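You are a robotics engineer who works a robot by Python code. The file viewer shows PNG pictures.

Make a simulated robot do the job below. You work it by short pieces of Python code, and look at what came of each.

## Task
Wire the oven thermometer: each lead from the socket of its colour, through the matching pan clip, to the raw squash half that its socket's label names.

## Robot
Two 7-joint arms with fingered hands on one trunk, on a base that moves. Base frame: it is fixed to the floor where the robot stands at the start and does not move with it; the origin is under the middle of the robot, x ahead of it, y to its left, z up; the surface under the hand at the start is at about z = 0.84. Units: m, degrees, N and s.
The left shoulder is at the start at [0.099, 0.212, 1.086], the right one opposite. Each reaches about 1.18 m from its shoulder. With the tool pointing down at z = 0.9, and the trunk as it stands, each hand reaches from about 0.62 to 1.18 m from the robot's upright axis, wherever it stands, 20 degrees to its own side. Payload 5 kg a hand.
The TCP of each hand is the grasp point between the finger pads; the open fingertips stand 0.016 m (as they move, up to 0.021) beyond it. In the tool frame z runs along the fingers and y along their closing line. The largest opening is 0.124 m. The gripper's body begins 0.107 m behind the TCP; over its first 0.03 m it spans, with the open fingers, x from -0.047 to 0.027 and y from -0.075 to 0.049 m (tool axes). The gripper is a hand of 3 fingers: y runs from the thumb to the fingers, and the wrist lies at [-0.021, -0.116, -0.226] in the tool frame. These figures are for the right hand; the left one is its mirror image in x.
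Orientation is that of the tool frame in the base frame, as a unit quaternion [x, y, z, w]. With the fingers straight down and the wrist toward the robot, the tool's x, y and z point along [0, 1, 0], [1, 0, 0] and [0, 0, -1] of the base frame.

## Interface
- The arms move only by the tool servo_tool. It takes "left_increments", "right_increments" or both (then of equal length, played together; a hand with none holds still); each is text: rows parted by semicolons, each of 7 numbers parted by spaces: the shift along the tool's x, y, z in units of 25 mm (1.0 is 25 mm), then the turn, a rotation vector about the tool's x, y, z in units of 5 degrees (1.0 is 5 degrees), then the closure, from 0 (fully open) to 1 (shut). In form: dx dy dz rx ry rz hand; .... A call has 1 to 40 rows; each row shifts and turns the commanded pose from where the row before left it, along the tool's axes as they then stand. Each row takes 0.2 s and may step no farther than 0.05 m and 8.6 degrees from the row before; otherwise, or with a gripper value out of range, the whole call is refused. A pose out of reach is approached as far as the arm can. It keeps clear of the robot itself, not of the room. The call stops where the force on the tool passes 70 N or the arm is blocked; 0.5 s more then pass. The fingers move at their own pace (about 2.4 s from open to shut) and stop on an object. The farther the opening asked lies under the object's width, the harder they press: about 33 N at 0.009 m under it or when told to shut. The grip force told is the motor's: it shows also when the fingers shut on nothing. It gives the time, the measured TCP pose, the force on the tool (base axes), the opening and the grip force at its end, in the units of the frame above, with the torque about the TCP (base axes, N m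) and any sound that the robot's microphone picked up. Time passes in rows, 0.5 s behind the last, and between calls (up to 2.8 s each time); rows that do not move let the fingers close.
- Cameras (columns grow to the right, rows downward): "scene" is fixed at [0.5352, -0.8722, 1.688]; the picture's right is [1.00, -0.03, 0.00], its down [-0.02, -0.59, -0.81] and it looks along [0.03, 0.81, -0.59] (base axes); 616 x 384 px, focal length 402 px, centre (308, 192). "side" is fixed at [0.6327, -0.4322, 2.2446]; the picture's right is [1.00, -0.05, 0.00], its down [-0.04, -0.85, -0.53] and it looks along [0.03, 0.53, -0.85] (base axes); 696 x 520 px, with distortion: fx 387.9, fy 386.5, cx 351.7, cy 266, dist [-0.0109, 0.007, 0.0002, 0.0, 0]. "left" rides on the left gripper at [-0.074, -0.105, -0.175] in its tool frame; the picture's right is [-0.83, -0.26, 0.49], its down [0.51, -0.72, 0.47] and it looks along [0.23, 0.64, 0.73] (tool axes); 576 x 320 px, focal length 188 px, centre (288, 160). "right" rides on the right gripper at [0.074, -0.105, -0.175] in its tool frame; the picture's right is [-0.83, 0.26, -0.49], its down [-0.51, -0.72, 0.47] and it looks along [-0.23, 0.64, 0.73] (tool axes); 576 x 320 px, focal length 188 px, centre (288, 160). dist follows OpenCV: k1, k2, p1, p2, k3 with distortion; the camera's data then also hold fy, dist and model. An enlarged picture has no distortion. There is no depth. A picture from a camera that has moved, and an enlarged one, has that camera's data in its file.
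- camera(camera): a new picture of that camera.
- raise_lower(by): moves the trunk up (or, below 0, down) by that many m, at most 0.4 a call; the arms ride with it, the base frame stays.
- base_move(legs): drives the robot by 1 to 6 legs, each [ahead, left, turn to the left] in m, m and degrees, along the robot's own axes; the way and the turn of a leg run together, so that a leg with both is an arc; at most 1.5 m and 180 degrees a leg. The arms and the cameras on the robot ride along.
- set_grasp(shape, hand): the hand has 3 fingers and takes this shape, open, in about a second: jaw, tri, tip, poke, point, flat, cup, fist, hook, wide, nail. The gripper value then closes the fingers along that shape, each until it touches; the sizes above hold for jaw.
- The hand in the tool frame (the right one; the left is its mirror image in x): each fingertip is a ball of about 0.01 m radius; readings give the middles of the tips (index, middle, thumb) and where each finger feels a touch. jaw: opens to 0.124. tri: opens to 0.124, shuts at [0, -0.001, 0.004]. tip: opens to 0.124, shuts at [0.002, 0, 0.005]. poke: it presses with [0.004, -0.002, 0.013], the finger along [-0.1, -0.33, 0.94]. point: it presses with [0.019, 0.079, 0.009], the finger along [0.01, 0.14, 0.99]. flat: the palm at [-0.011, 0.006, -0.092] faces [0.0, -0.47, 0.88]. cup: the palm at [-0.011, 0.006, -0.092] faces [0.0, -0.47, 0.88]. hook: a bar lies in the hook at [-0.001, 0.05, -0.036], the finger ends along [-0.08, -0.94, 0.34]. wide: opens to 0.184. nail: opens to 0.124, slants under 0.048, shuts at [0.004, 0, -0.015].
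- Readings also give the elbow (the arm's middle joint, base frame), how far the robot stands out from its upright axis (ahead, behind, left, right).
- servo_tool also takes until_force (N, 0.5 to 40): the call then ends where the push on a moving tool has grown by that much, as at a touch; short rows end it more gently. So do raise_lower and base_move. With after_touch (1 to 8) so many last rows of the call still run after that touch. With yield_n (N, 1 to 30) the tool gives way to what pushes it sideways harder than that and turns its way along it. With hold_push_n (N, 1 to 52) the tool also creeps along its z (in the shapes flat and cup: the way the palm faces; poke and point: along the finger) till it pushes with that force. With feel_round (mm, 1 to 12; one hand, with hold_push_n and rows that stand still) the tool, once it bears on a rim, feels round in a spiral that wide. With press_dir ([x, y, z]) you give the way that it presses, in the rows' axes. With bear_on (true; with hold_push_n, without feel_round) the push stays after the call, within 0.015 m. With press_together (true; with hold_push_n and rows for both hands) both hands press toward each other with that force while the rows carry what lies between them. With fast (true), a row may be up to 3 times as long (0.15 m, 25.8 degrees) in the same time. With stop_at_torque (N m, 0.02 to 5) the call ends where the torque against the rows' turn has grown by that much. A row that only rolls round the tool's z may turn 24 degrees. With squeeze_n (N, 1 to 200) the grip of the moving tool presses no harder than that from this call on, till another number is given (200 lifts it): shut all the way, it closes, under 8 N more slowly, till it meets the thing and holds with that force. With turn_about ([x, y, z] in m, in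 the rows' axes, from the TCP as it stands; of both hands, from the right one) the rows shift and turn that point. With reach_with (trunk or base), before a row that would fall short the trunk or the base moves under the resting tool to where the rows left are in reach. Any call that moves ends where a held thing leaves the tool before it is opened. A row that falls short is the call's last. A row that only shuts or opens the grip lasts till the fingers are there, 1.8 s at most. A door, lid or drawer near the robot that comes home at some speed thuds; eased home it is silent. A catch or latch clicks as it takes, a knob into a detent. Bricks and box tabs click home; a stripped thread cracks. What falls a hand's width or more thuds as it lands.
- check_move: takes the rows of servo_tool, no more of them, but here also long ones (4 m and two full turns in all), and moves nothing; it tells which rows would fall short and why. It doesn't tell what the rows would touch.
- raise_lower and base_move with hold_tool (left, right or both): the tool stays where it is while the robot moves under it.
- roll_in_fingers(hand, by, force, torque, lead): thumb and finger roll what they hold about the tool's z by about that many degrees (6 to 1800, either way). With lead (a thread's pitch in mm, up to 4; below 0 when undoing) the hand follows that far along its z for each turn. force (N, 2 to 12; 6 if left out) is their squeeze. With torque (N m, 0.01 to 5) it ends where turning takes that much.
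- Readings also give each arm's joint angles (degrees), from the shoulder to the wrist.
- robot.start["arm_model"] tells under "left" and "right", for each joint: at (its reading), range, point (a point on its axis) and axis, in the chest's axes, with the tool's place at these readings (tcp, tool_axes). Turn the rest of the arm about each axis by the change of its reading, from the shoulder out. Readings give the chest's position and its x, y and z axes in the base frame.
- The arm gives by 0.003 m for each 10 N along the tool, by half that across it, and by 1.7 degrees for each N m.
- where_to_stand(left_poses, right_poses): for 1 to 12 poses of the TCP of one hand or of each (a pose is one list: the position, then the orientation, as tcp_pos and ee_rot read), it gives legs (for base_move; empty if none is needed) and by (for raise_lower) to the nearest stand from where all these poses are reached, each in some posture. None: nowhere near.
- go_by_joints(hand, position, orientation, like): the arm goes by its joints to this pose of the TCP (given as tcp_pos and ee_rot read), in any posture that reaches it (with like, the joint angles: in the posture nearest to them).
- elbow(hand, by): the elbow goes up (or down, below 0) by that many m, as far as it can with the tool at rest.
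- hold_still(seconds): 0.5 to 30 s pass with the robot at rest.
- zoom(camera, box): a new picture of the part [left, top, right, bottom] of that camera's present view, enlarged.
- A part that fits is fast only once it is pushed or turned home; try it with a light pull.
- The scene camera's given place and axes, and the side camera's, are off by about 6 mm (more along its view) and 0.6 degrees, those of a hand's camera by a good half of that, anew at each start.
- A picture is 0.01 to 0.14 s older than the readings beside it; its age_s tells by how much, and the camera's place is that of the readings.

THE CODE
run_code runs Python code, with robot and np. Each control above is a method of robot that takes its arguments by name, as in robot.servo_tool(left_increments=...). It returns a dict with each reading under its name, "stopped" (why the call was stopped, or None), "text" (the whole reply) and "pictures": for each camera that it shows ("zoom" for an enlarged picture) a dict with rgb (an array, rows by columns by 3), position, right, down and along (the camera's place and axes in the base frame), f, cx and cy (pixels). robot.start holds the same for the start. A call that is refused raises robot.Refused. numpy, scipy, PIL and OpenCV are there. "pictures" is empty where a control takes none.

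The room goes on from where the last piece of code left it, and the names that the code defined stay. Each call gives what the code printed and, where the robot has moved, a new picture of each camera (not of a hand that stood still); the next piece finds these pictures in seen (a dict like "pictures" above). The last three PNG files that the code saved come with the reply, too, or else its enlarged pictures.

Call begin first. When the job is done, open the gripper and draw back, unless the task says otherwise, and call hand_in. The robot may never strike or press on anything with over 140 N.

Request:
begin()

```text
The code runs in /workdir/runs/start0.
clock: 0.0
left_tcp_pos: [0.6798, 0.3178, 1.159]
left_ee_rot: [0.708, 0.707, 0.0, -0.001]
left_force: [0.1, -0.5, 0.4]
left_torque: [-0.03, -0.02, 0.01]
left_finger_gap: 0.1238
left_grasp_force: 0.1
left_shape: jaw
left_fingertips: [[-0.0093, 0.0708, 0.0044], [0.0153, 0.0713, 0.0053], [0.0003, -0.0716, 0.0022]]
left_joint angles: [112.9, 51.9, -29.4, 113.2, 68.4, -115.2, 40.6]
left_elbow: [0.406, 0.5735, 1.0438]
right_tcp_pos: [0.622, -0.3068, 1.1818]
right_ee_rot: [0.707, 0.708, 0.001, 0.0]
right_force: [-0.7, 0.1, 0.5]
right_torque: [0.0, -0.04, 0.02]
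right_finger_gap: 0.1239
right_grasp_force: 0.1
right_shape: jaw
right_fingertips: [[0.0085, 0.0702, 0.0036], [-0.0156, 0.0716, 0.0054], [0.0004, -0.0722, 0.0023]]
right_joint angles: [119.6, 57.2, -33.9, 118.8, -102.3, 115.1, -132.4]
right_elbow: [0.3775, -0.6021, 1.0831]
trunk travel left (down, up): [-0.275, 0.288]
robot x, y, heading: [0.002, 0.004, 0.2]
stands out: [0.776, 0.297, 0.675, 0.7]
chest position: [0.083, -0.0011, 1.0969]
chest axes: [[0.8074, 0.0, -0.59], [0.0, 1.0, 0.0], [0.59, 0.0, 0.8074]]
at 0 s; pictures: scene, right, left, side
```

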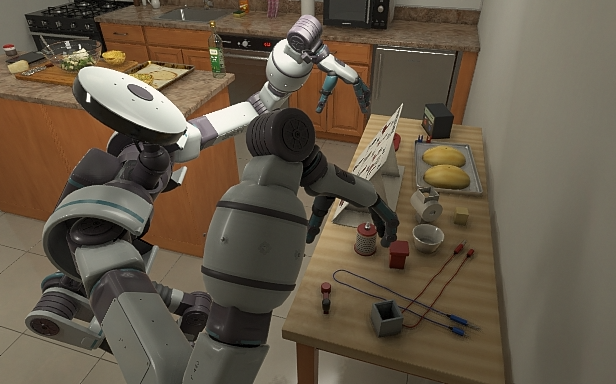

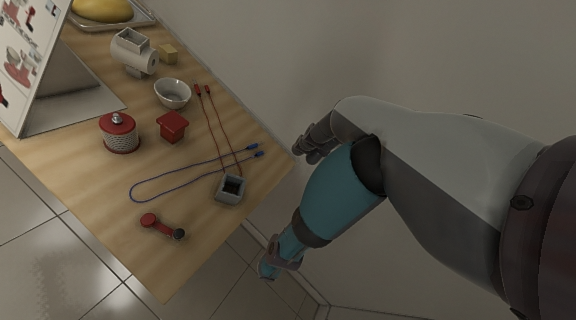

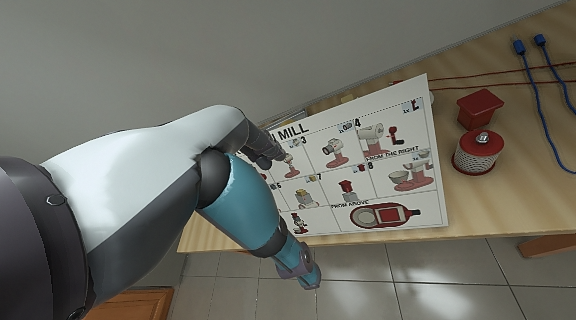

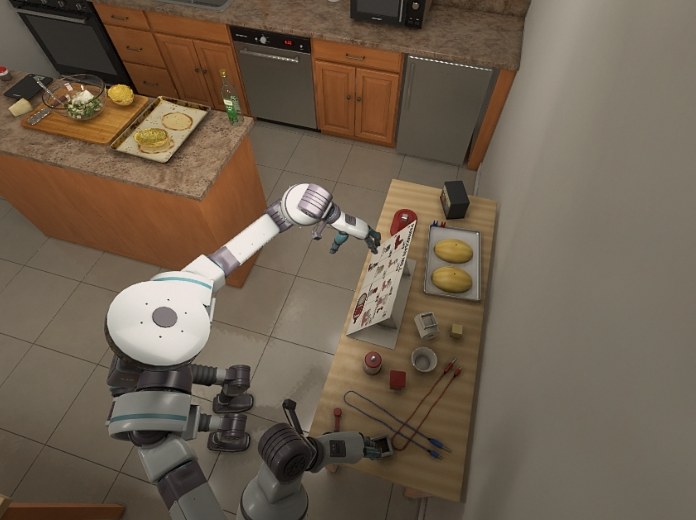

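```python
from PIL import Image
import json
def sv(p,name,scale=1):
    im=Image.fromarray(np.asarray(p['rgb']).astype(np.uint8))
    if scale!=1: im=im.resize((int(im.width*scale),int(im.height*scale)),Image.LANCZOS)
    im.save(name)
r=robot.zoom(camera='side',box=[400,170,516,310]); sv(r['pictures']['zoom'],'a.png'); print(r['text'])
z1=r['pictures']['zoom']
r=robot.zoom(camera='scene',box=[390,90,500,200]); sv(r['pictures']['zoom'],'b.png'); z2=r['pictures']['zoom']
r=robot.zoom(camera='side',box=[330,340,480,480]); sv(r['pictures']['zoom'],'c.png'); z3=r['pictures']['zoom']
print({k:v for k,v in z1.items() if k!='rgb'}, z1['rgb'].shape)
print(robot.start.keys())
print(robot.start['arm_model'])
```

```text
3.67 times; it has an f, cx and cy of its own
{'position': array([ 0.6327, -0.4322,  2.2446]), 'right': array([ 0.9988, -0.049 ,  0.    ]), 'down': array([-0.0415, -0.8456, -0.5322]), 'along': array([ 0.0261,  0.5316, -0.8466]), 'f': 1424.5, 'cx': -43.3, 'cy': 354.6, 'age_s': 0.067} (517, 696, 3)
dict_keys(['stopped', 'text', 'clock', 'left_tcp_pos', 'left_ee_rot', 'left_force', 'left_torque', 'left_finger_gap', 'left_grasp_force', 'left_shape', 'left_fingertips', 'left_joint angles', 'left_elbow', 'right_tcp_pos', 'right_ee_rot', 'right_force', 'right_torque', 'right_finger_gap', 'right_grasp_force', 'right_shape', 'right_fingertips', 'right_joint angles', 'right_elbow', 'trunk travel left (down, up)', 'robot x, y, heading', 'stands out', 'chest position', 'chest axes', 'pictures', 'arm_model'])
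{'left': {'at': [112.92, 51.93, -29.44, 113.19, 68.38, -115.17, 40.57], 'range': [[-66.0, 170.0], [-23.0, 147.0], [-147.0, 147.0], [2.0, 144.0], [-164.0, 164.0], [-115.0, 115.0], [-172.0, 172.0]], 'point': [[0.02, 0.1279, 0.0], [0.02, 0.2117, 0.0], [0.1015, 0.3247, 0.0345], [0.2923, 0.5775, 0.1491], [0.2819, 0.516, 0.2809], [0.2195, 0.3393, 0.5155], [0.2722, 0.3393, 0.4996]], 'axis': [[0.0, -1.0, 0.0], [-0.3895, 0.0, 0.921], [-0.5679, -0.7873, -0.2402], [0.8229, -0.5369, -0.1857], [0.2078, 0.5886, -0.7812], [-0.1884, -0.7597, -0.6225], [-0.9571, -0.0001, 0.2897]], 'slides': [False, False, False, False, False, False, False], 'tcp': [0.4461, 0.3179, 0.4017], 'tool_axes': [[-0.0001, 1.0, 0.0], [0.8074, 0.0001, 0.59], [0.59, 0.0, -0.8074]]}, 'right': {'at': [119.58, 57.19, -33.88, 118.77, -102.34, 115.08, -132.38], 'range': [[-66.0, 170.0], [-23.0, 147.0], [-147.0, 147.0], [2.0, 144.0], [-164.0, 164.0], [-115.0, 115.0], [-172.0, 172.0]], 'point': [[0.02, -0.128, 0.0], [0.02, -0.2117, 0.0], [0.0876, -0.3324, 0.0384], [0.2453, -0.603, 0.1622], [0.2278, -0.5297, 0.287], [0.1591, -0.3287, 0.4993], [0.2117, -0.3287, 0.4833]], 'axis': [[0.0, -1.0, 0.0], [0.4936, 0.0, -0.8697], [0.4712, -0.8405, 0.2674], [-0.882, -0.4498, 0.1404], [-0.2288, 0.6692, 0.7069], [-0.2139, 0.6739, -0.7072], [0.9571, -0.0001, -0.2896]], 'slides': [False, False, False, False, False, False, False], 'tcp': [0.3856, -0.3074, 0.3855], 'tool_axes': [[0.0001, 1.0, -0.0002], [0.8073, 0.0, 0.5901], [0.5901, -0.0002, -0.8073]]}}
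at 0 s; pictures: a.png, b.png, c.png
```

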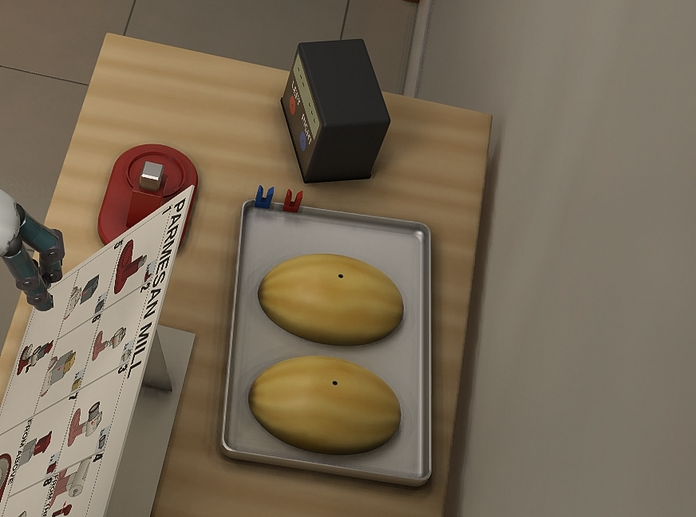

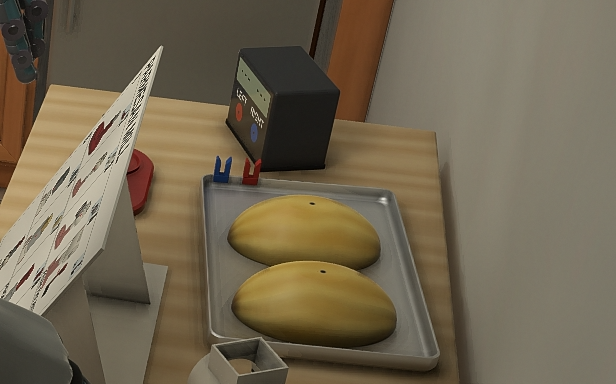

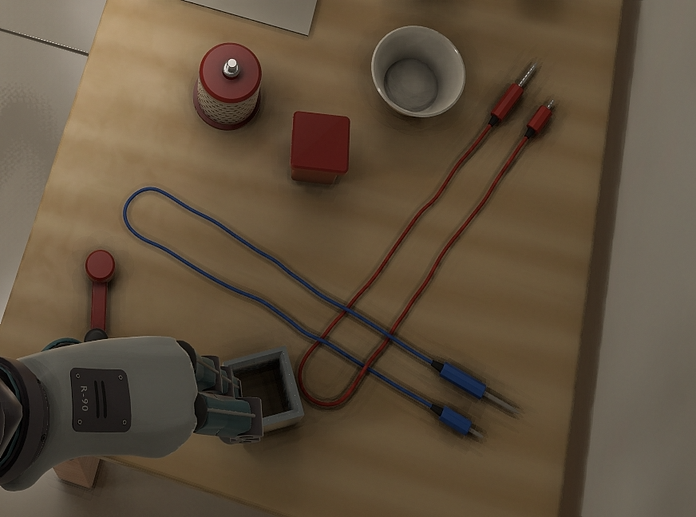

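```python
r=robot.zoom(camera='scene',box=[412,98,462,152]); sv(r['pictures']['zoom'],'a.png',1.5); zA=r['pictures']['zoom']
r=robot.zoom(camera='side',box=[420,175,485,245]); sv(r['pictures']['zoom'],'b.png',1.3); zB=r['pictures']['zoom']
r=robot.zoom(camera='scene',box=[400,230,500,350]); sv(r['pictures']['zoom'],'c.png',1.5); zC=r['pictures']['zoom']
```

```text
at 0 s; pictures: a.png, b.png, c.png
```

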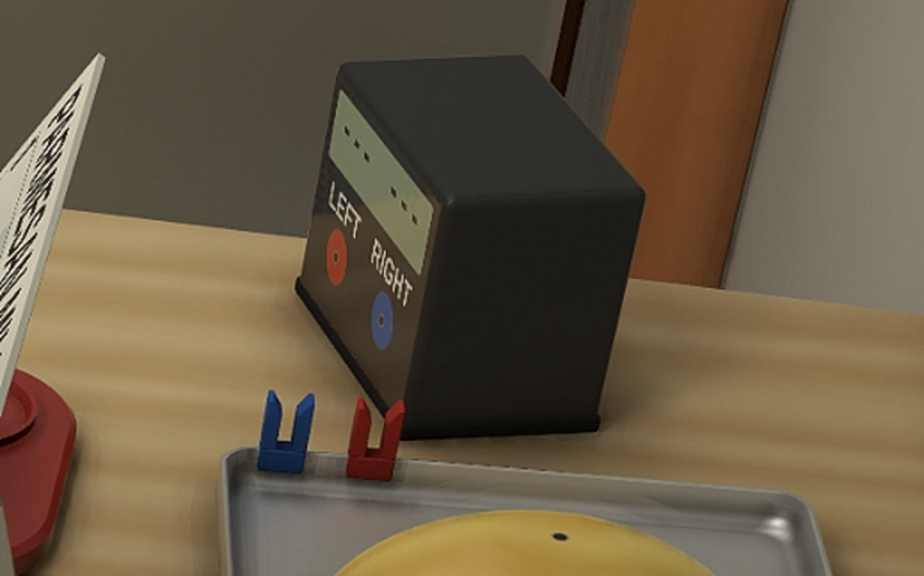

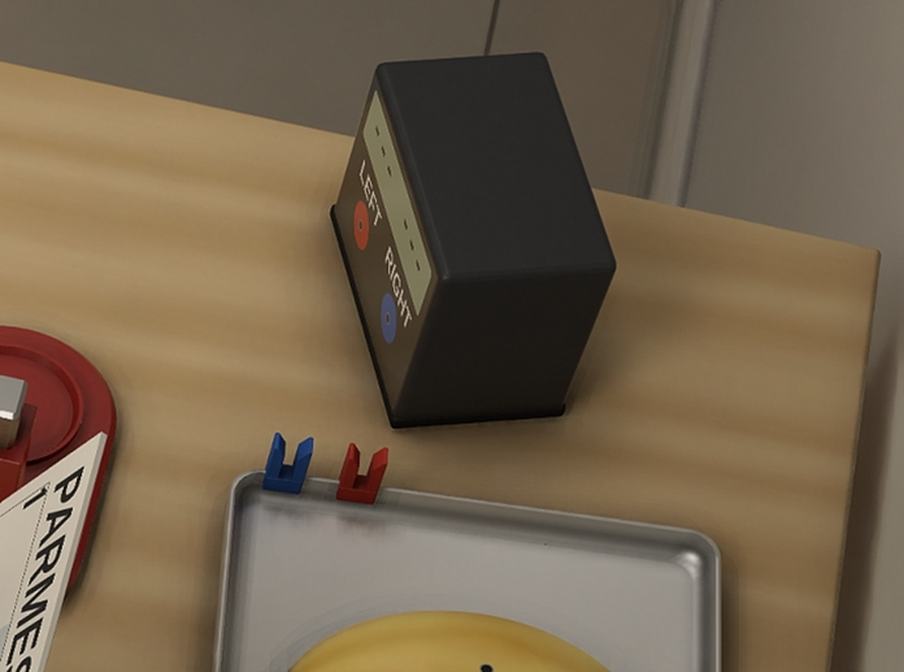

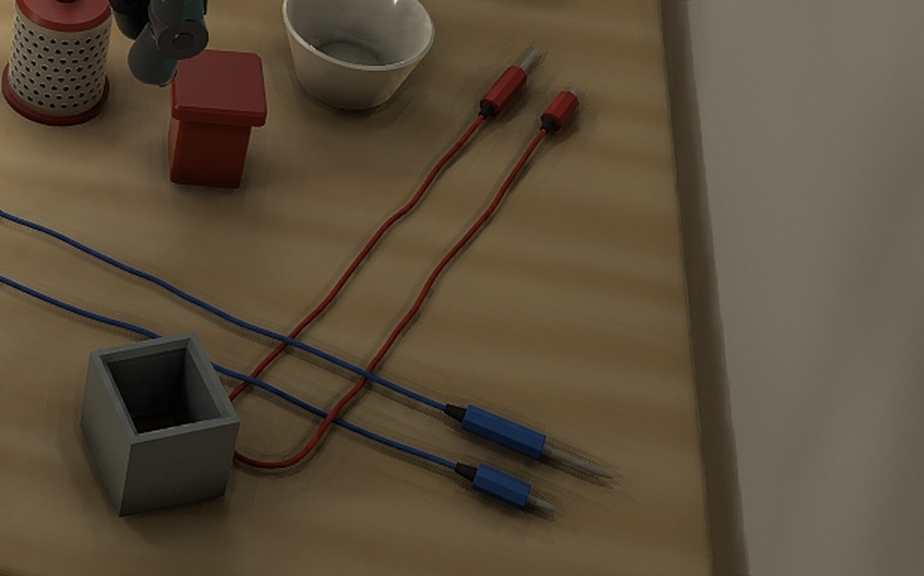

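```python
r=robot.zoom(camera='scene',box=[392,288,442,328]); sv(r['pictures']['zoom'],'a.png',1.5)
r=robot.zoom(camera='side',box=[380,405,435,450]); sv(r['pictures']['zoom'],'b.png',1.3)
r=robot.zoom(camera='right',box=[185,75,275,175]); sv(r['pictures']['zoom'],'c.png',2)
print(robot.start['text'])
```

```text
clock: 0.0
left_tcp_pos: [0.6798, 0.3178, 1.159]
left_ee_rot: [0.708, 0.707, 0.0, -0.001]
left_force: [0.1, -0.5, 0.4]
left_torque: [-0.03, -0.02, 0.01]
left_finger_gap: 0.1238
left_grasp_force: 0.1
left_shape: jaw
left_fingertips: [[-0.0093, 0.0708, 0.0044], [0.0153, 0.0713, 0.0053], [0.0003, -0.0716, 0.0022]]
left_joint angles: [112.9, 51.9, -29.4, 113.2, 68.4, -115.2, 40.6]
left_elbow: [0.406, 0.5735, 1.0438]
right_tcp_pos: [0.622, -0.3068, 1.1818]
right_ee_rot: [0.707, 0.708, 0.001, 0.0]
right_force: [-0.7, 0.1, 0.5]
right_torque: [0.0, -0.04, 0.02]
right_finger_gap: 0.1239
right_grasp_force: 0.1
right_shape: jaw
right_fingertips: [[0.0085, 0.0702, 0.0036], [-0.0156, 0.0716, 0.0054], [0.0004, -0.0722, 0.0023]]
right_joint angles: [119.6, 57.2, -33.9, 118.8, -102.3, 115.1, -132.4]
right_elbow: [0.3775, -0.6021, 1.0831]
trunk travel left (down, up): [-0.275, 0.288]
robot x, y, heading: [0.002, 0.004, 0.2]
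stands out: [0.776, 0.297, 0.675, 0.7]
chest position: [0.083, -0.0011, 1.0969]
chest axes: [[0.8074, 0.0, -0.59], [0.0, 1.0, 0.0], [0.59, 0.0, 0.8074]]
at 0 s; pictures: a.png, b.png, c.png
```

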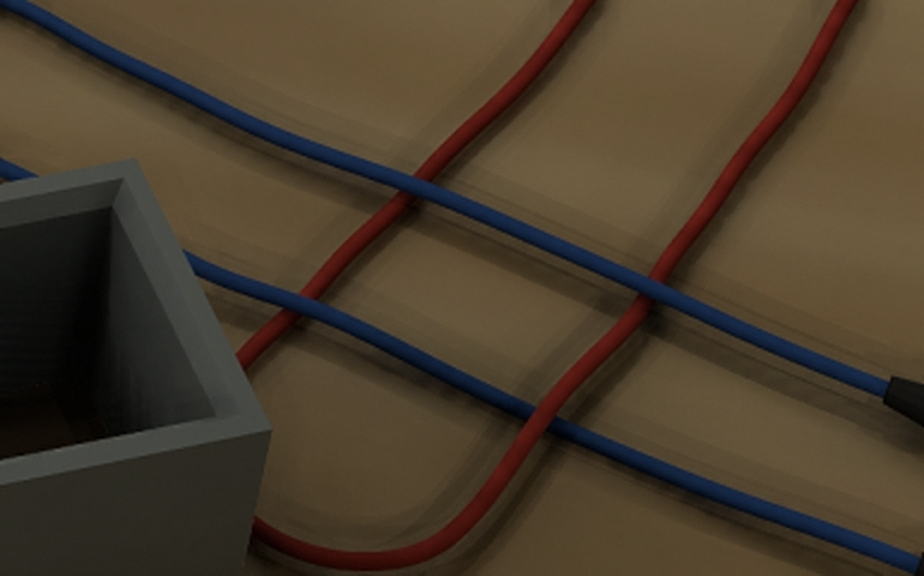

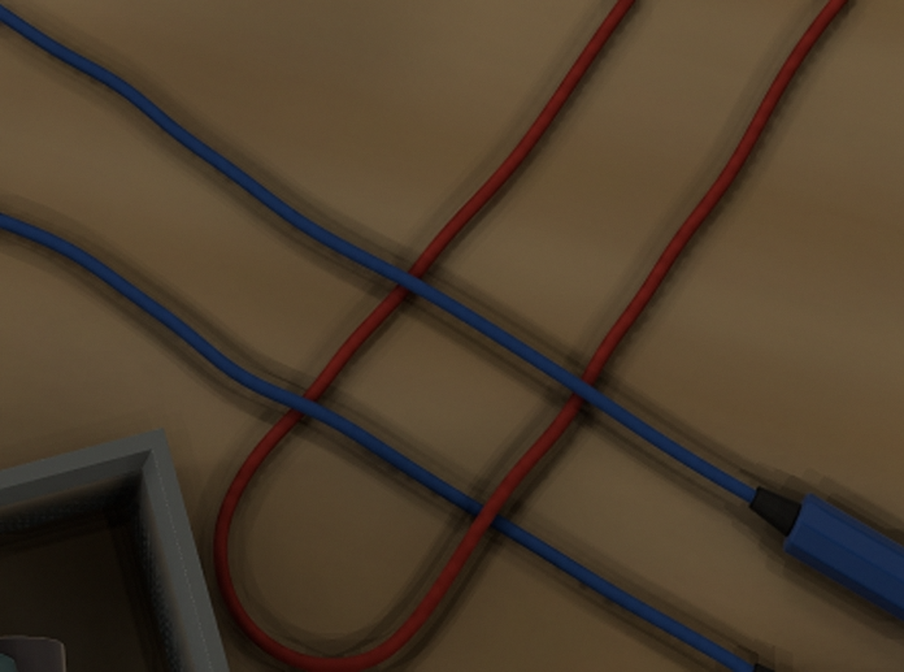

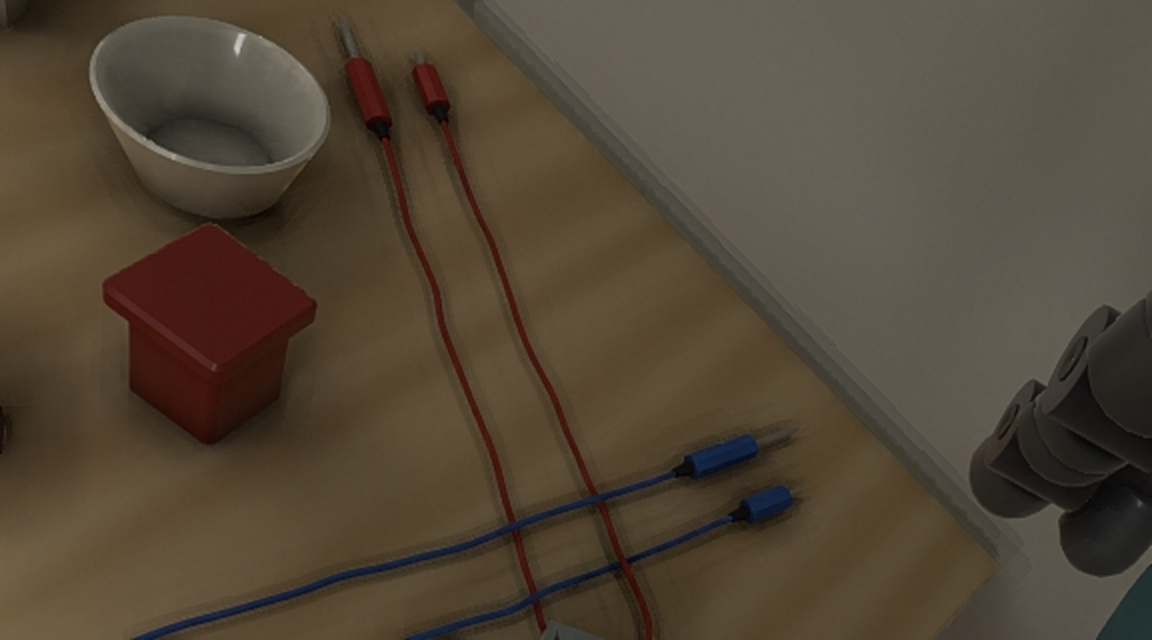

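```python
import cv2
from scipy.spatial.transform import Rotation as Rot
np.set_printoptions(precision=4,suppress=True,linewidth=150)
def ray(p,u,v):
    if 'dist' in p and p['dist'] is not None:
        K=np.array([[p['f'],0,p['cx']],[0,p.get('fy',p['f']),p['cy']],[0,0,1]],float)
        x,y=cv2.undistortPoints(np.array([[[u,v]]],float),K,np.array(p['dist'],float))[0,0]
    else:
        x=(u-p['cx'])/p['f'];y=(v-p['cy'])/p['f']
    d=np.array(p['right'])*x+np.array(p['down'])*y+np.array(p['along'])
    return np.array(p['position'],float),d/np.linalg.norm(d)
def proj(p,X):
    d=np.array(X,float)-np.array(p['position'])
    z=d@np.array(p['along'])
    return np.array([p['cx']+p['f']*(d@np.array(p['right']))/z,p['cy']+p.get('fy',p['f'])*(d@np.array(p['down']))/z])
def onz(p,u,v,z):
    o,d=ray(p,u,v); return o+d*(z-o[2])/d[2]
def tri(*obs):
    A=np.zeros((3,3));b=np.zeros(3);rs=[]
    for p,u,v in obs:
        o,d=ray(p,u,v);M=np.eye(3)-np.outer(d,d);A+=M;b+=M@o;rs.append((o,M))
    X=np.linalg.solve(A,b)
    return X,np.array([np.linalg.norm(M@(X-o)) for o,M in rs])
A=lambda u,v:(zA,u/1.5,v/1.5)
B=lambda u,v:(zB,u/1.3,v/1.3)
print('red sock',tri(A(336,257),B(361,225)))
print('blue sock',tri(A(381,321),B(388,318)))
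print('hole L',tri(A(560,537),B(486,668)))
print('hole L',tri((z1,341,276),(z2,312,203)))
print('hole R',tri((z1,335,383),(z2,323,271)))
print('blue clip tops',tri(A(272,391),B(278,434)),tri(A(312,394),B(312,438)))
print('red clip tops',tri(A(362,398),B(353,444)),tri(A(402,401),B(387,448)))
print('box base corner',tri(A(402,438),B(393,427)),tri(A(598,430),B(565,413)),tri(A(296,290),B(331,214)))
print('box top',tri(A(447,200),B(440,274)),tri(A(643,190),B(614,266)),tri(A(342,64),B(378,65)),tri(A(525,56),B(543,53)))
print('table corner',tri((z1,107,34),(z2,50,85)),tri((z1,492,115),(z2,436,131)))
print('card top',tri((z1,192,185),(z2,162,46)))
C=lambda u,v:(zC,u/1.5,v/1.5)
print('blue probe tip',tri(C(611,476),(z3,519,412)))
print('blue probe h',tri(C(545,447),(z3,485,391)),tri(C(465,417),(z3,443,370)))
print('blue plug',tri(C(553,510),(z3,484,435)),tri(C(530,497),(z3,470,428)),tri(C(477,476),(z3,442,413)))
print('red probe',tri(C(538,48),(z3,535,64)),tri(C(520,72),(z3,518,88)),tri(C(490,104),(z3,497,116)))
print('red plug',tri(C(578,90),(z3,554,100)),tri(C(570,97),(z3,547,109)),tri(C(552,118),(z3,533,129)))
```

```text
red sock (array([1.1284, 0.7935, 0.8616]), array([0.0027, 0.0027]))
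blue sock (array([1.1309, 0.733 , 0.8618]), array([0.0027, 0.0027]))
hole L (array([1.1291, 0.5051, 0.8885]), array([0.003, 0.003]))
hole L (array([1.1287, 0.5035, 0.8903]), array([0.0025, 0.0025]))
hole R (array([1.094 , 0.3587, 0.8918]), array([0.003, 0.003]))
blue clip tops (array([1.0634, 0.6572, 0.8703]), array([0.0031, 0.0031])) (array([1.0789, 0.654 , 0.8703]), array([0.0029, 0.0029]))
red clip tops (array([1.0977, 0.649 , 0.8708]), array([0.0031, 0.0031])) (array([1.1131, 0.6459, 0.8708]), array([0.0029, 0.0029]))
box base corner (array([1.1333, 0.6914, 0.829 ]), array([0.0033, 0.0033])) (array([1.2186, 0.6969, 0.8281]), array([0.0024, 0.0024])) (array([1.1271, 0.8329, 0.8263]), array([0.0029, 0.0029]))
box top (array([1.1345, 0.6975, 0.9338]), array([0.0031, 0.0031])) (array([1.2136, 0.6951, 0.9379]), array([0.0021, 0.0021])) (array([1.1288, 0.8314, 0.9337]), array([0.0027, 0.0027])) (array([1.2093, 0.8346, 0.9347]), array([0.0021, 0.0021]))
table corner (array([0.9112, 0.9712, 0.8208]), array([0.0027, 0.0027])) (array([1.3983, 0.7913, 0.8304]), array([0.0028, 0.0028]))
card top (array([0.9243, 0.4863, 1.0911]), array([0.003, 0.003]))
blue probe tip (array([ 0.9711, -0.292 ,  0.8459]), array([0.0038, 0.0038]))
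blue probe h (array([ 0.944 , -0.2735,  0.8453]), array([0.004, 0.004])) (array([ 0.9089, -0.2543,  0.8457]), array([0.0039, 0.0039]))
blue plug (array([ 0.9369, -0.3083,  0.8425]), array([0.0033, 0.0033])) (array([ 0.9255, -0.3028,  0.8462]), array([0.0042, 0.0042])) (array([ 0.9029, -0.2895,  0.8458]), array([0.0044, 0.0044]))
red probe (array([1.0478, 0.0256, 0.8418]), array([0.0037, 0.0037])) (array([1.0257, 0.0004, 0.8457]), array([0.0045, 0.0045])) (array([ 0.9991, -0.026 ,  0.8443]), array([0.0036, 0.0036]))
red plug (array([ 1.0602, -0.0117,  0.8405]), array([0.0037, 0.0037])) (array([ 1.0503, -0.0216,  0.8444]), array([0.0039, 0.0039])) (array([ 1.0318, -0.0412,  0.8463]), array([0.0036, 0.0036]))
at 0 s; pictures: none, as the robot has not moved
```

```python
def ortho(p,x0,x1,y0,y1,z,res):
    # picture with +x up, +y left
    xs=np.arange(x1,x0,-res);ys=np.arange(y1,y0,-res)
    Y,X=np.meshgrid(ys,xs)
    P=np.stack([X,Y,np.full_like(X,z)],-1)-np.array(p['position'])
    zz=P@np.array(p['along'])
    u=p['cx']+p['f']*(P@np.array(p['right']))/zz; v=p['cy']+p.get('fy',p['f'])*(P@np.array(p['down']))/zz
    u[zz<=0]=-1
    im=cv2.remap(np.asarray(p['rgb']).astype(np.uint8),u.astype(np.float32),v.astype(np.float32),cv2.INTER_CUBIC)
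    return im
def grid(im,x0,x1,y0,y1,res,step=0.1):
    im=im.copy()
    for x in np.arange(np.ceil(x0/step)*step,x1,step):
        r=int(round((x1-x)/res)); cv2.line(im,(0,r),(im.shape[1],r),(0,255,255),1) if False else None
        cv2.putText(im,'%.2f'%x,(2,r),cv2.FONT_HERSHEY_SIMPLEX,0.4,(255,255,0),1)
        for y in np.arange(np.ceil(y0/step)*step,y1,step):
            c=int(round((y1-y)/res)); cv2.drawMarker(im,(c,r),(0,255,255),cv2.MARKER_CROSS,5,1)
    for y in np.arange(np.ceil(y0/step)*step,y1,step):
        c=int(round((y1-y)/res)); cv2.putText(im,'%.2f'%y,(c-14,12),cv2.FONT_HERSHEY_SIMPLEX,0.4,(255,255,0),1)
    return im
def bigshot(cam,box,n,m):
    out=[]
    for i in range(n):
        for j in range(m):
            w=(box[2]-box[0])/n;h=(box[3]-box[1])/m
            out.append(robot.zoom(camera=cam,box=[box[0]+i*w,box[1]+j*h,box[0]+(i+1)*w,box[1]+(j+1)*h])['pictures']['zoom'])
    return out
def mosaic(ps,*a):
    im=None
    for p in ps:
        o=ortho(p,*a)
        q=dict(p);q['rgb']=np.full_like(np.asarray(p['rgb']),255)
        m=ortho(q,*a)[...,0]>250
        if im is None: im=np.zeros_like(o)
        im[m]=o[m]
    return im
ps=bigshot('side',[300,165,520,515],1,2)
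a=(0.45,1.45,-0.5,1.05,0.84,0.0012)
Image.fromarray(grid(mosaic(ps,*a),*a[:4],a[5])).save('a.png')
```

```text
at 0 s; pictures: a.png
```

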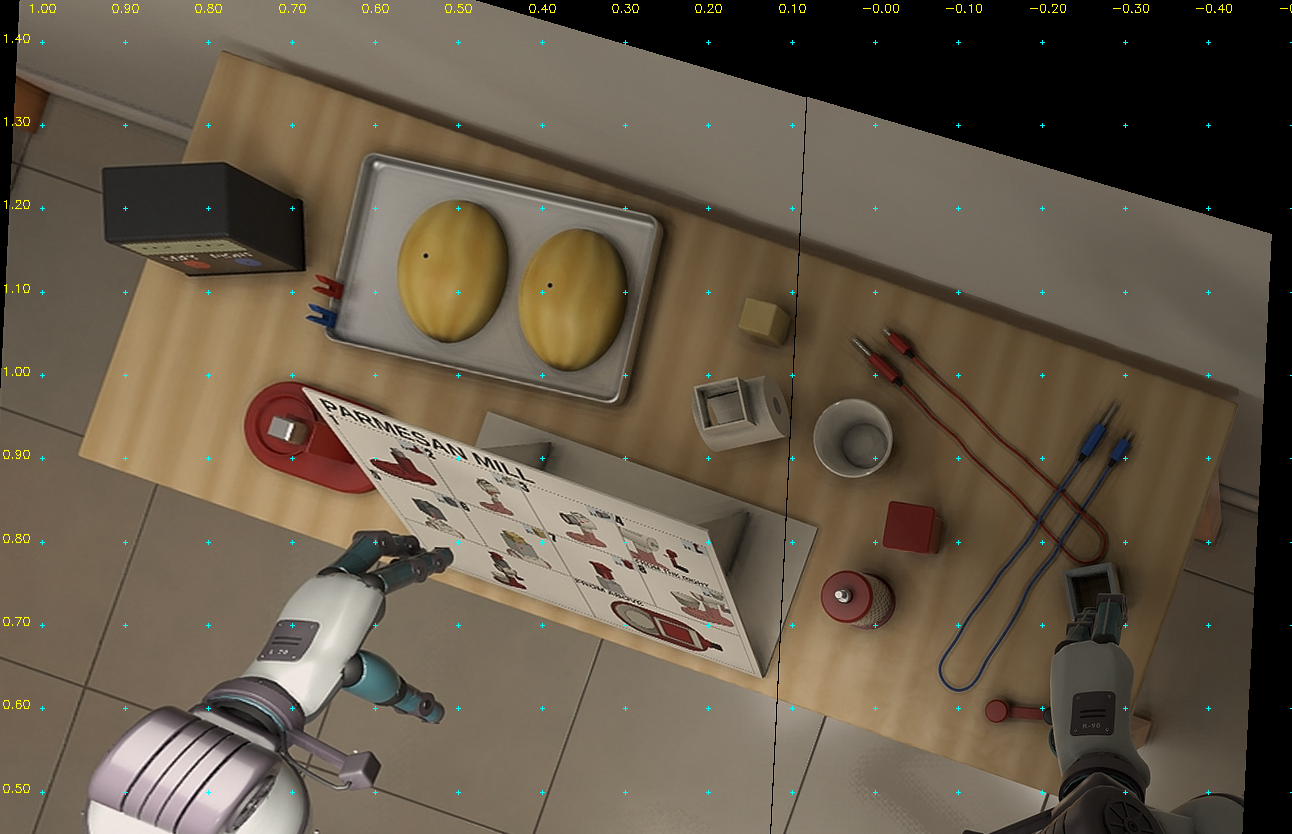

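```python
S=robot.start['pictures']['side'];SC=robot.start['pictures']['scene']
print({k:v for k,v in S.items() if k!='rgb'})
print('island top corners',tri((S,254,119),(SC,234,74)),onz(S,204,195,0.92),onz(S,254,119,0.92))
print('island floor',onz(S,263,222,0),onz(S,240,286,0))
print('counter floor',onz(S,320,133,0),onz(S,395,150,0),onz(S,470,170,0))
print('wheels',onz(S,250,405,0.05),onz(S,250,447,0.05),onz(S,108,385,0.1))
print('card top R',tri((S,413,227),(SC,403,103)), onz(S,395,300,1.10))
ST=dict(robot.start)
def upd(r):
    for k,v in r.items():
        if k not in('pictures',): ST[k]=v
    return r
def pose(h):
    return np.array(ST[h+'_tcp_pos'],float),Rot.from_quat(ST[h+'_ee_rot']).as_matrix()
GR={'left':0.0,'right':0.0}
def mkrows(p0,R0,wps,g,step=0.02,ang=5.0,nmin=1):
    rows=[]
    for w in wps:
        p1,R1=w[0],w[1]
        g1=w[2] if len(w)>2 else g
        p1=np.array(p1,float)
        if R1 is None: R1=R0
        rv=Rot.from_matrix(R0.T@R1).as_rotvec()
        n=max(nmin,int(np.ceil(max(np.linalg.norm(p1-p0)/step,np.degrees(np.linalg.norm(rv))/ang)-1e-9)))
        dR=Rot.from_rotvec(rv/n).as_matrix();Rc=R0.copy()
        for i in range(n):
            d=Rc.T@((p1-p0)/n)
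            rows.append(list(d/0.025)+list(np.degrees(rv/n)/5)+[g1])
            Rc=Rc@dR
        p0,R0,g=p1,R1,g1
    return rows
def txt(rows): return '; '.join(' '.join('%.5f'%x for x in r) for r in rows)
def rep(h,r=None):
    p,R=pose(h)
    print(h,'p',p,'z',R[:,2].round(3),'y',R[:,1].round(3),'F',ST[h+'_force'],'gap',ST[h+'_finger_gap'],'gf',ST[h+'_grasp_force'],'elbow',ST[h+'_elbow'],'q',ST[h+'_joint angles'])
    if r is not None and r.get('stopped'): print('STOPPED',r['stopped'])
def extra(r):
    ls=[l for l in r['text'].split('\n') if not any(l.startswith(k) for k in('left_','right_','clock','trunk travel','robot x','stands out','chest '))]
    if ls: print(' | '.join(ls))
def mv(h,wps,step=0.02,ang=5.0,quiet=False,**kw):
    p0,R0=pose(h)
    rows=mkrows(p0,R0,wps,GR[h],step,ang)
    r=None
    for i in range(0,len(rows),40):
        r=upd(robot.servo_tool(**{h+'_increments':txt(rows[i:i+40])},**kw))
        GR[h]=rows[min(i+39,len(rows)-1)][6]
        if not quiet: extra(r)
        if r['stopped']: break
    if not quiet: rep(h,r)
    return r
def chk(h,wps):
    p0,R0=pose(h)
    rows=mkrows(p0,R0,wps,GR[h],0.3,40)
    r=robot.check_move(**{h+'_increments':txt(rows)})
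    return r
def Rzy(z,y):
    z=np.array(z,float);z/=np.linalg.norm(z);y=np.array(y,float);y=y-z*(y@z);y/=np.linalg.norm(y)
    return np.stack([np.cross(y,z),y,z],1)
def hd(a): return np.array([np.cos(np.radians(a)),np.sin(np.radians(a)),0])
DN=np.array([0,0,-1.0]);UP=-DN
def q(R): return [float(x) for x in Rot.from_matrix(R).as_quat()]
r=chk('left',[([0.9,0.6,1.2],Rzy(DN,hd(0)))]);print(r)
```

```text
{'position': array([ 0.6327, -0.4322,  2.2446]), 'right': array([ 0.9988, -0.049 ,  0.    ]), 'down': array([-0.0415, -0.8456, -0.5322]), 'along': array([ 0.0261,  0.5316, -0.8466]), 'f': 387.9, 'cx': 351.7, 'cy': 266.0, 'fy': 386.5, 'dist': array([-0.0109,  0.007 ,  0.0002,  0.    ,  0.    ]), 'model': 'radial', 'age_s': 0.067}
island top corners (array([0.1883, 1.4026, 0.8811]), array([0.0008, 0.0008])) [0.0183 0.8168 0.92  ] [0.2002 1.3504 0.92  ]
island floor [0.068  1.3932 0.    ] [-0.045   0.8567  0.    ]
counter floor [0.4928 2.3669 0.    ] [1.1237 2.1182 0.    ] [1.7061 1.8528 0.    ]
wheels [0.1018 0.0748 0.05  ] [ 0.1205 -0.1368  0.05  ] [-0.675   0.2069  0.1   ]
card top R (array([0.9062, 0.4347, 1.1147]), array([0.0054, 0.0054])) [0.8043 0.1465 1.1   ]
{'stopped': None, 'text': 'every row is in reach\nleft fingertips at the last pose, as now bent (base frame): [[0.971, 0.592, 1.196], [0.971, 0.617, 1.195], [0.828, 0.6, 1.198]]', 'every row is in reach': '', 'left fingertips at the last pose, as now bent (base frame)': [[0.971, 0.592, 1.196], [0.971, 0.617, 1.195], [0.828, 0.6, 1.198]], 'pictures': {}}
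at 0 s; pictures: scene, side
```

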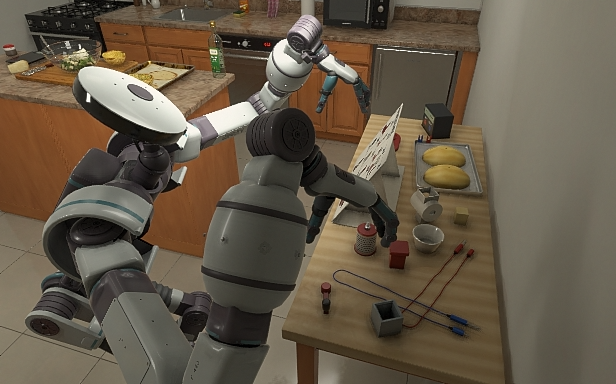

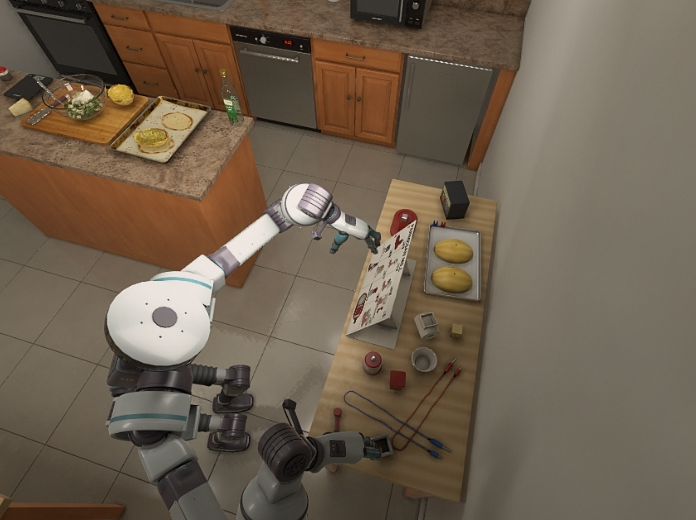

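```python
from scipy.optimize import least_squares
AM=robot.start['arm_model']
def chest():
    return np.array(ST['chest position'],float),np.array(ST['chest axes'],float).T
def fk(h,qd,ch=None):
    m=AM[h];c,Rc=ch if ch is not None else chest()
    R=np.eye(3);t=np.zeros(3);pts=[]
    for i in range(7):
        p=np.array(m['point'][i]);a=np.array(m['axis'][i]);a=a/np.linalg.norm(a)
        pts.append(R@p+t)
        Ri=Rot.from_rotvec(a*np.radians(qd[i]-m['at'][i])).as_matrix()
        t=R@(p-Ri@p)+t;R=R@Ri
    P=R@np.array(m['tcp'])+t;Rt=R@np.array(m['tool_axes']).T
    return c+Rc@P,Rc@Rt,np.array([c+Rc@p for p in pts])
for h in('left','right'):
    P,R,pts=fk(h,ST[h+'_joint angles']);print(P,R,pts,sep='\n')
def ik(h,P,R,q0,ch=None,w=0.0005):
    rg=np.array(AM[h]['range']);q0=np.clip(np.array(q0,float),rg[:,0]+.1,rg[:,1]-.1)
    def f(qd):
        p,Rr,_=fk(h,qd,ch)
        return np.r_[(p-P)*10,Rot.from_matrix(R.T@Rr).as_rotvec()*2,(qd-q0)*w*0.02]
    s=least_squares(f,q0,bounds=(rg[:,0],rg[:,1]),max_nfev=60)
    return s.x,np.linalg.norm(s.fun[:6])
print(robot.where_to_stand(left_poses=[[1.05,0.72,0.9]+q(Rzy(DN,hd(0)))]))
```

```text
[0.68   0.3166 1.158 ]
[[ 0.0001  1.     -0.0003]
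 [ 1.     -0.0001 -0.0006]
 [-0.0005 -0.0003 -1.    ]]
[[0.0991 0.1268 1.0851]
 [0.0991 0.2106 1.0851]
 [0.1854 0.3236 1.0648]
 [0.4071 0.5763 1.0447]
 [0.4764 0.5148 1.1573]
 [0.5643 0.3381 1.3836]
 [0.5975 0.3381 1.3397]]
[ 0.6215 -0.3084  1.1806]
[[-0.0008  1.     -0.0003]
 [ 1.      0.0008 -0.001 ]
 [-0.001  -0.0003 -1.    ]]
[[ 0.0991 -0.1291  1.0851]
 [ 0.0991 -0.2128  1.0851]
 [ 0.1764 -0.3335  1.0762]
 [ 0.3767 -0.6041  1.0832]
 [ 0.4362 -0.5308  1.1943]
 [ 0.5058 -0.3296  1.4062]
 [ 0.5389 -0.3297  1.3622]]
{'stopped': None, 'text': 'legs: [[0.225, 0.15, 0.0]]\nby: 0.0', 'legs': [[0.225, 0.15, 0.0]], 'by': 0.0, 'pictures': {}}
at 0 s; pictures: scene, side
```

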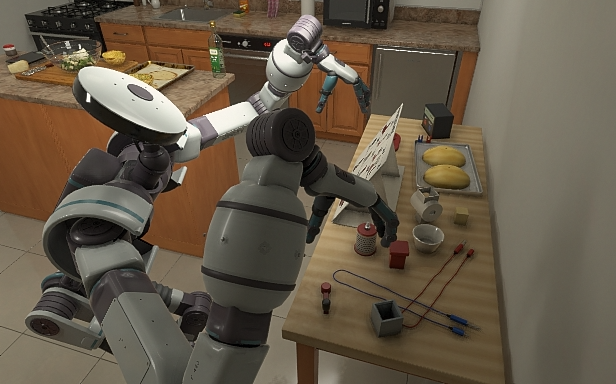

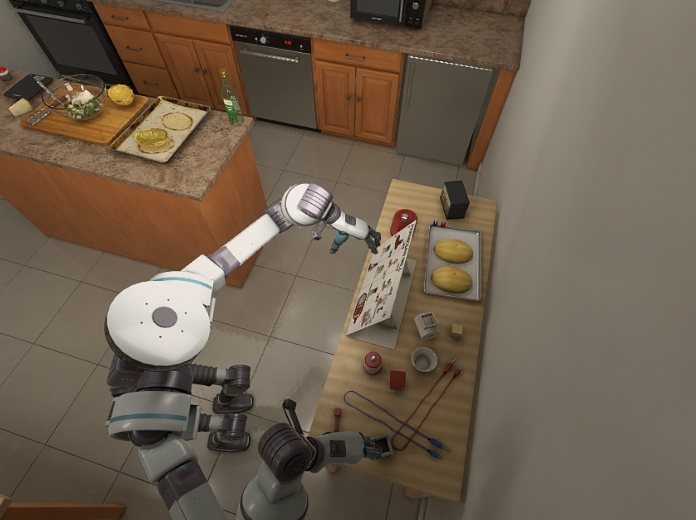

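```python
r=upd(robot.raise_lower(by=0.2));print(r['text'])
```

```text
clock: 3.0
left_tcp_pos: [0.6815, 0.3181, 1.3568]
left_ee_rot: [0.707, 0.707, -0.003, -0.001]
left_force: [0.1, 0.3, -0.4]
left_torque: [-0.01, 0.01, -0.03]
left_finger_gap: 0.1238
left_grasp_force: 0.1
left_shape: jaw
left_fingertips: [[-0.0093, 0.0708, 0.0044], [0.0153, 0.0713, 0.0053], [0.0003, -0.0716, 0.0022]]
left_joint angles: [100.2, 47.9, -29.3, 107.6, 63.7, -115.2, 36.5]
left_elbow: [0.3917, 0.5565, 1.237]
right_tcp_pos: [0.6244, -0.3067, 1.3798]
right_ee_rot: [0.707, 0.707, -0.004, -0.002]
right_force: [0.6, -0.2, -0.1]
right_torque: [-0.01, 0.05, 0.0]
right_finger_gap: 0.1236
right_grasp_force: 0.0
right_shape: jaw
right_fingertips: [[0.0085, 0.0702, 0.0036], [-0.0156, 0.0716, 0.0054], [0.0004, -0.0722, 0.0023]]
right_joint angles: [111.5, 57.3, -42.0, 113.7, -103.3, 110.4, -134.5]
right_elbow: [0.3394, -0.6007, 1.3]
trunk travel left (down, up): [-0.475, 0.088]
robot x, y, heading: [0.0021, 0.004, 0.2]
stands out: [0.777, 0.26, 0.652, 0.697]
chest position: [0.0423, 0.0005, 1.2901]
chest axes: [[0.9188, 0.0, -0.3948], [0.0, 1.0, 0.0], [0.3948, 0.0, 0.9188]]
at 3 s; pictures: scene, right, left, side
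```

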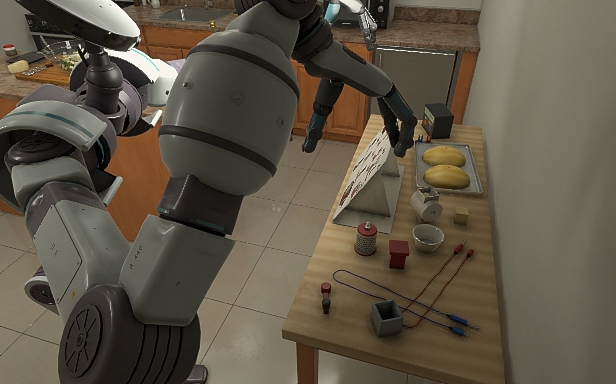

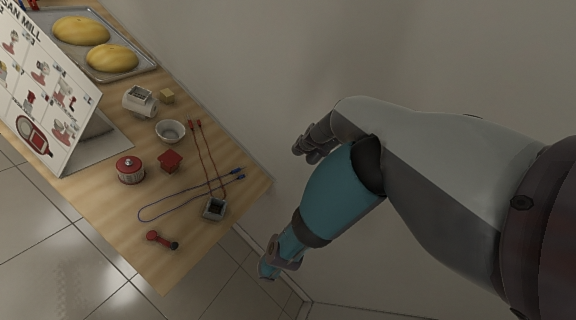

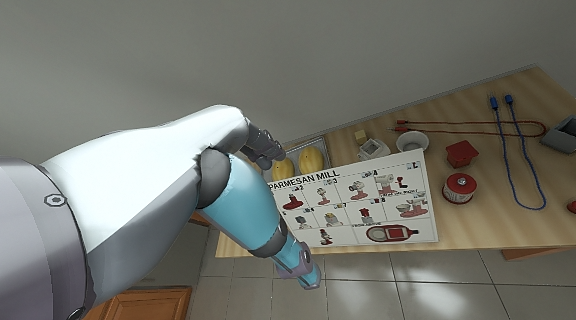

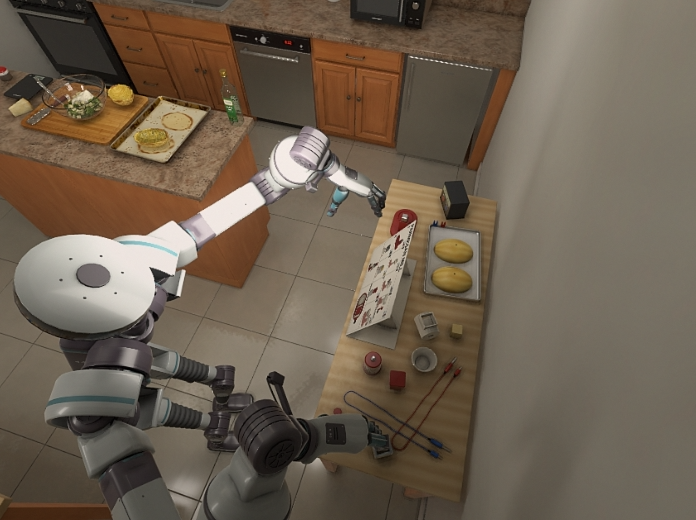

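```python
def grip(h,g,n=1,**kw):
    r=upd(robot.servo_tool(**{h+'_increments':txt([[0,0,0,0,0,0,g]]*n)},**kw));GR[h]=g;return r
ims=[]
for sh in('tri','tip','nail'):
    upd(robot.set_grasp(shape=sh,hand='right'));GR['right']=0
    for g in(0,0.5,0.7,0.8,0.9,1.0):
        r=grip('right',g,2)
        print(sh,g,ST['right_finger_gap'],ST['right_fingertips'])
        if g==0.9:
            a=robot.zoom(camera='scene',box=[260,0,460,170])['pictures']['zoom']['rgb']
            b=robot.camera(camera='right')['pictures']['right']['rgb']
            ims.append(np.hstack([a,np.pad(b,((0,a.shape[0]-b.shape[0]),(0,0),(0,0)))]))
Image.fromarray(np.vstack(ims).astype(np.uint8)).save('a.png')
```

```text
tri 0 0.1223 [[0.0114, 0.0715, 0.0038], [-0.0126, 0.0714, 0.0054], [0.0004, -0.0722, 0.0023]]
tri 0.5 0.0617 [[0.0116, 0.0401, 0.0048], [-0.0126, 0.0413, 0.004], [-0.0001, -0.0413, 0.0035]]
tri 0.7 0.0355 [[0.0125, 0.0271, 0.0045], [-0.0131, 0.0286, 0.0054], [0.0002, -0.0278, 0.0031]]
tri 0.8 0.0231 [[0.0115, 0.0224, 0.0048], [-0.0129, 0.0215, 0.0048], [-0.0005, -0.0217, 0.0033]]
tri 0.9 0.0111 [[0.0123, 0.0165, 0.0048], [-0.0136, 0.0156, 0.0048], [0.0002, -0.0171, 0.0029]]
tri 1.0 0.0 [[0.0127, 0.005, 0.0042], [-0.0109, 0.0046, 0.0038], [0.001, -0.0046, 0.0021]]
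tip 0 0.115 [[-0.0005, 0.0683, 0.0043], [-0.0134, -0.0044, -0.0568], [0.0005, -0.0728, 0.0026]]
tip 0.5 0.0615 [[-0.0003, 0.042, 0.0044], [-0.012, -0.0043, -0.0568], [-0.0003, -0.0417, 0.0039]]
tip 0.7 0.0359 [[0.001, 0.0285, 0.0047], [-0.0133, -0.0038, -0.0568], [-0.0002, -0.0302, 0.0025]]
tip 0.8 0.0251 [[0.0023, 0.0223, 0.0053], [-0.0133, -0.0038, -0.0568], [0.0001, -0.0243, 0.0035]]
tip 0.9 0.0145 [[0.0029, 0.0156, 0.005], [-0.0124, -0.0041, -0.0558], [-0.0004, -0.0169, 0.0035]]
tip 1.0 0.0001 [[0.0044, 0.0056, 0.0049], [-0.0129, -0.0043, -0.0595], [0.0007, -0.0082, 0.003]]
nail 0 0.124 [[0.0003, 0.0713, 0.0024], [-0.0132, -0.0036, -0.0568], [0.0001, -0.0738, 0.0024]]
nail 0.5 0.0619 [[0.0015, 0.0403, -0.0029], [-0.0132, -0.0036, -0.0568], [0.0002, -0.0415, -0.0038]]
nail 0.7 0.0372 [[0.0045, 0.0279, -0.0152], [-0.0132, -0.0036, -0.0568], [0.0035, -0.029, -0.017]]
nail 0.8 0.0243 [[0.005, 0.0219, -0.0147], [-0.013, -0.0037, -0.0558], [0.0025, -0.0225, -0.016]]
nail 0.9 0.0112 [[0.0064, 0.0161, -0.0138], [-0.0129, -0.0036, -0.0573], [0.0027, -0.0177, -0.0158]]
nail 1.0 0.0 [[0.0066, 0.0045, -0.0148], [-0.0119, -0.004, -0.0609], [0.0029, -0.008, -0.0172]]
at 30 s; pictures: scene, right, side, a.png
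```

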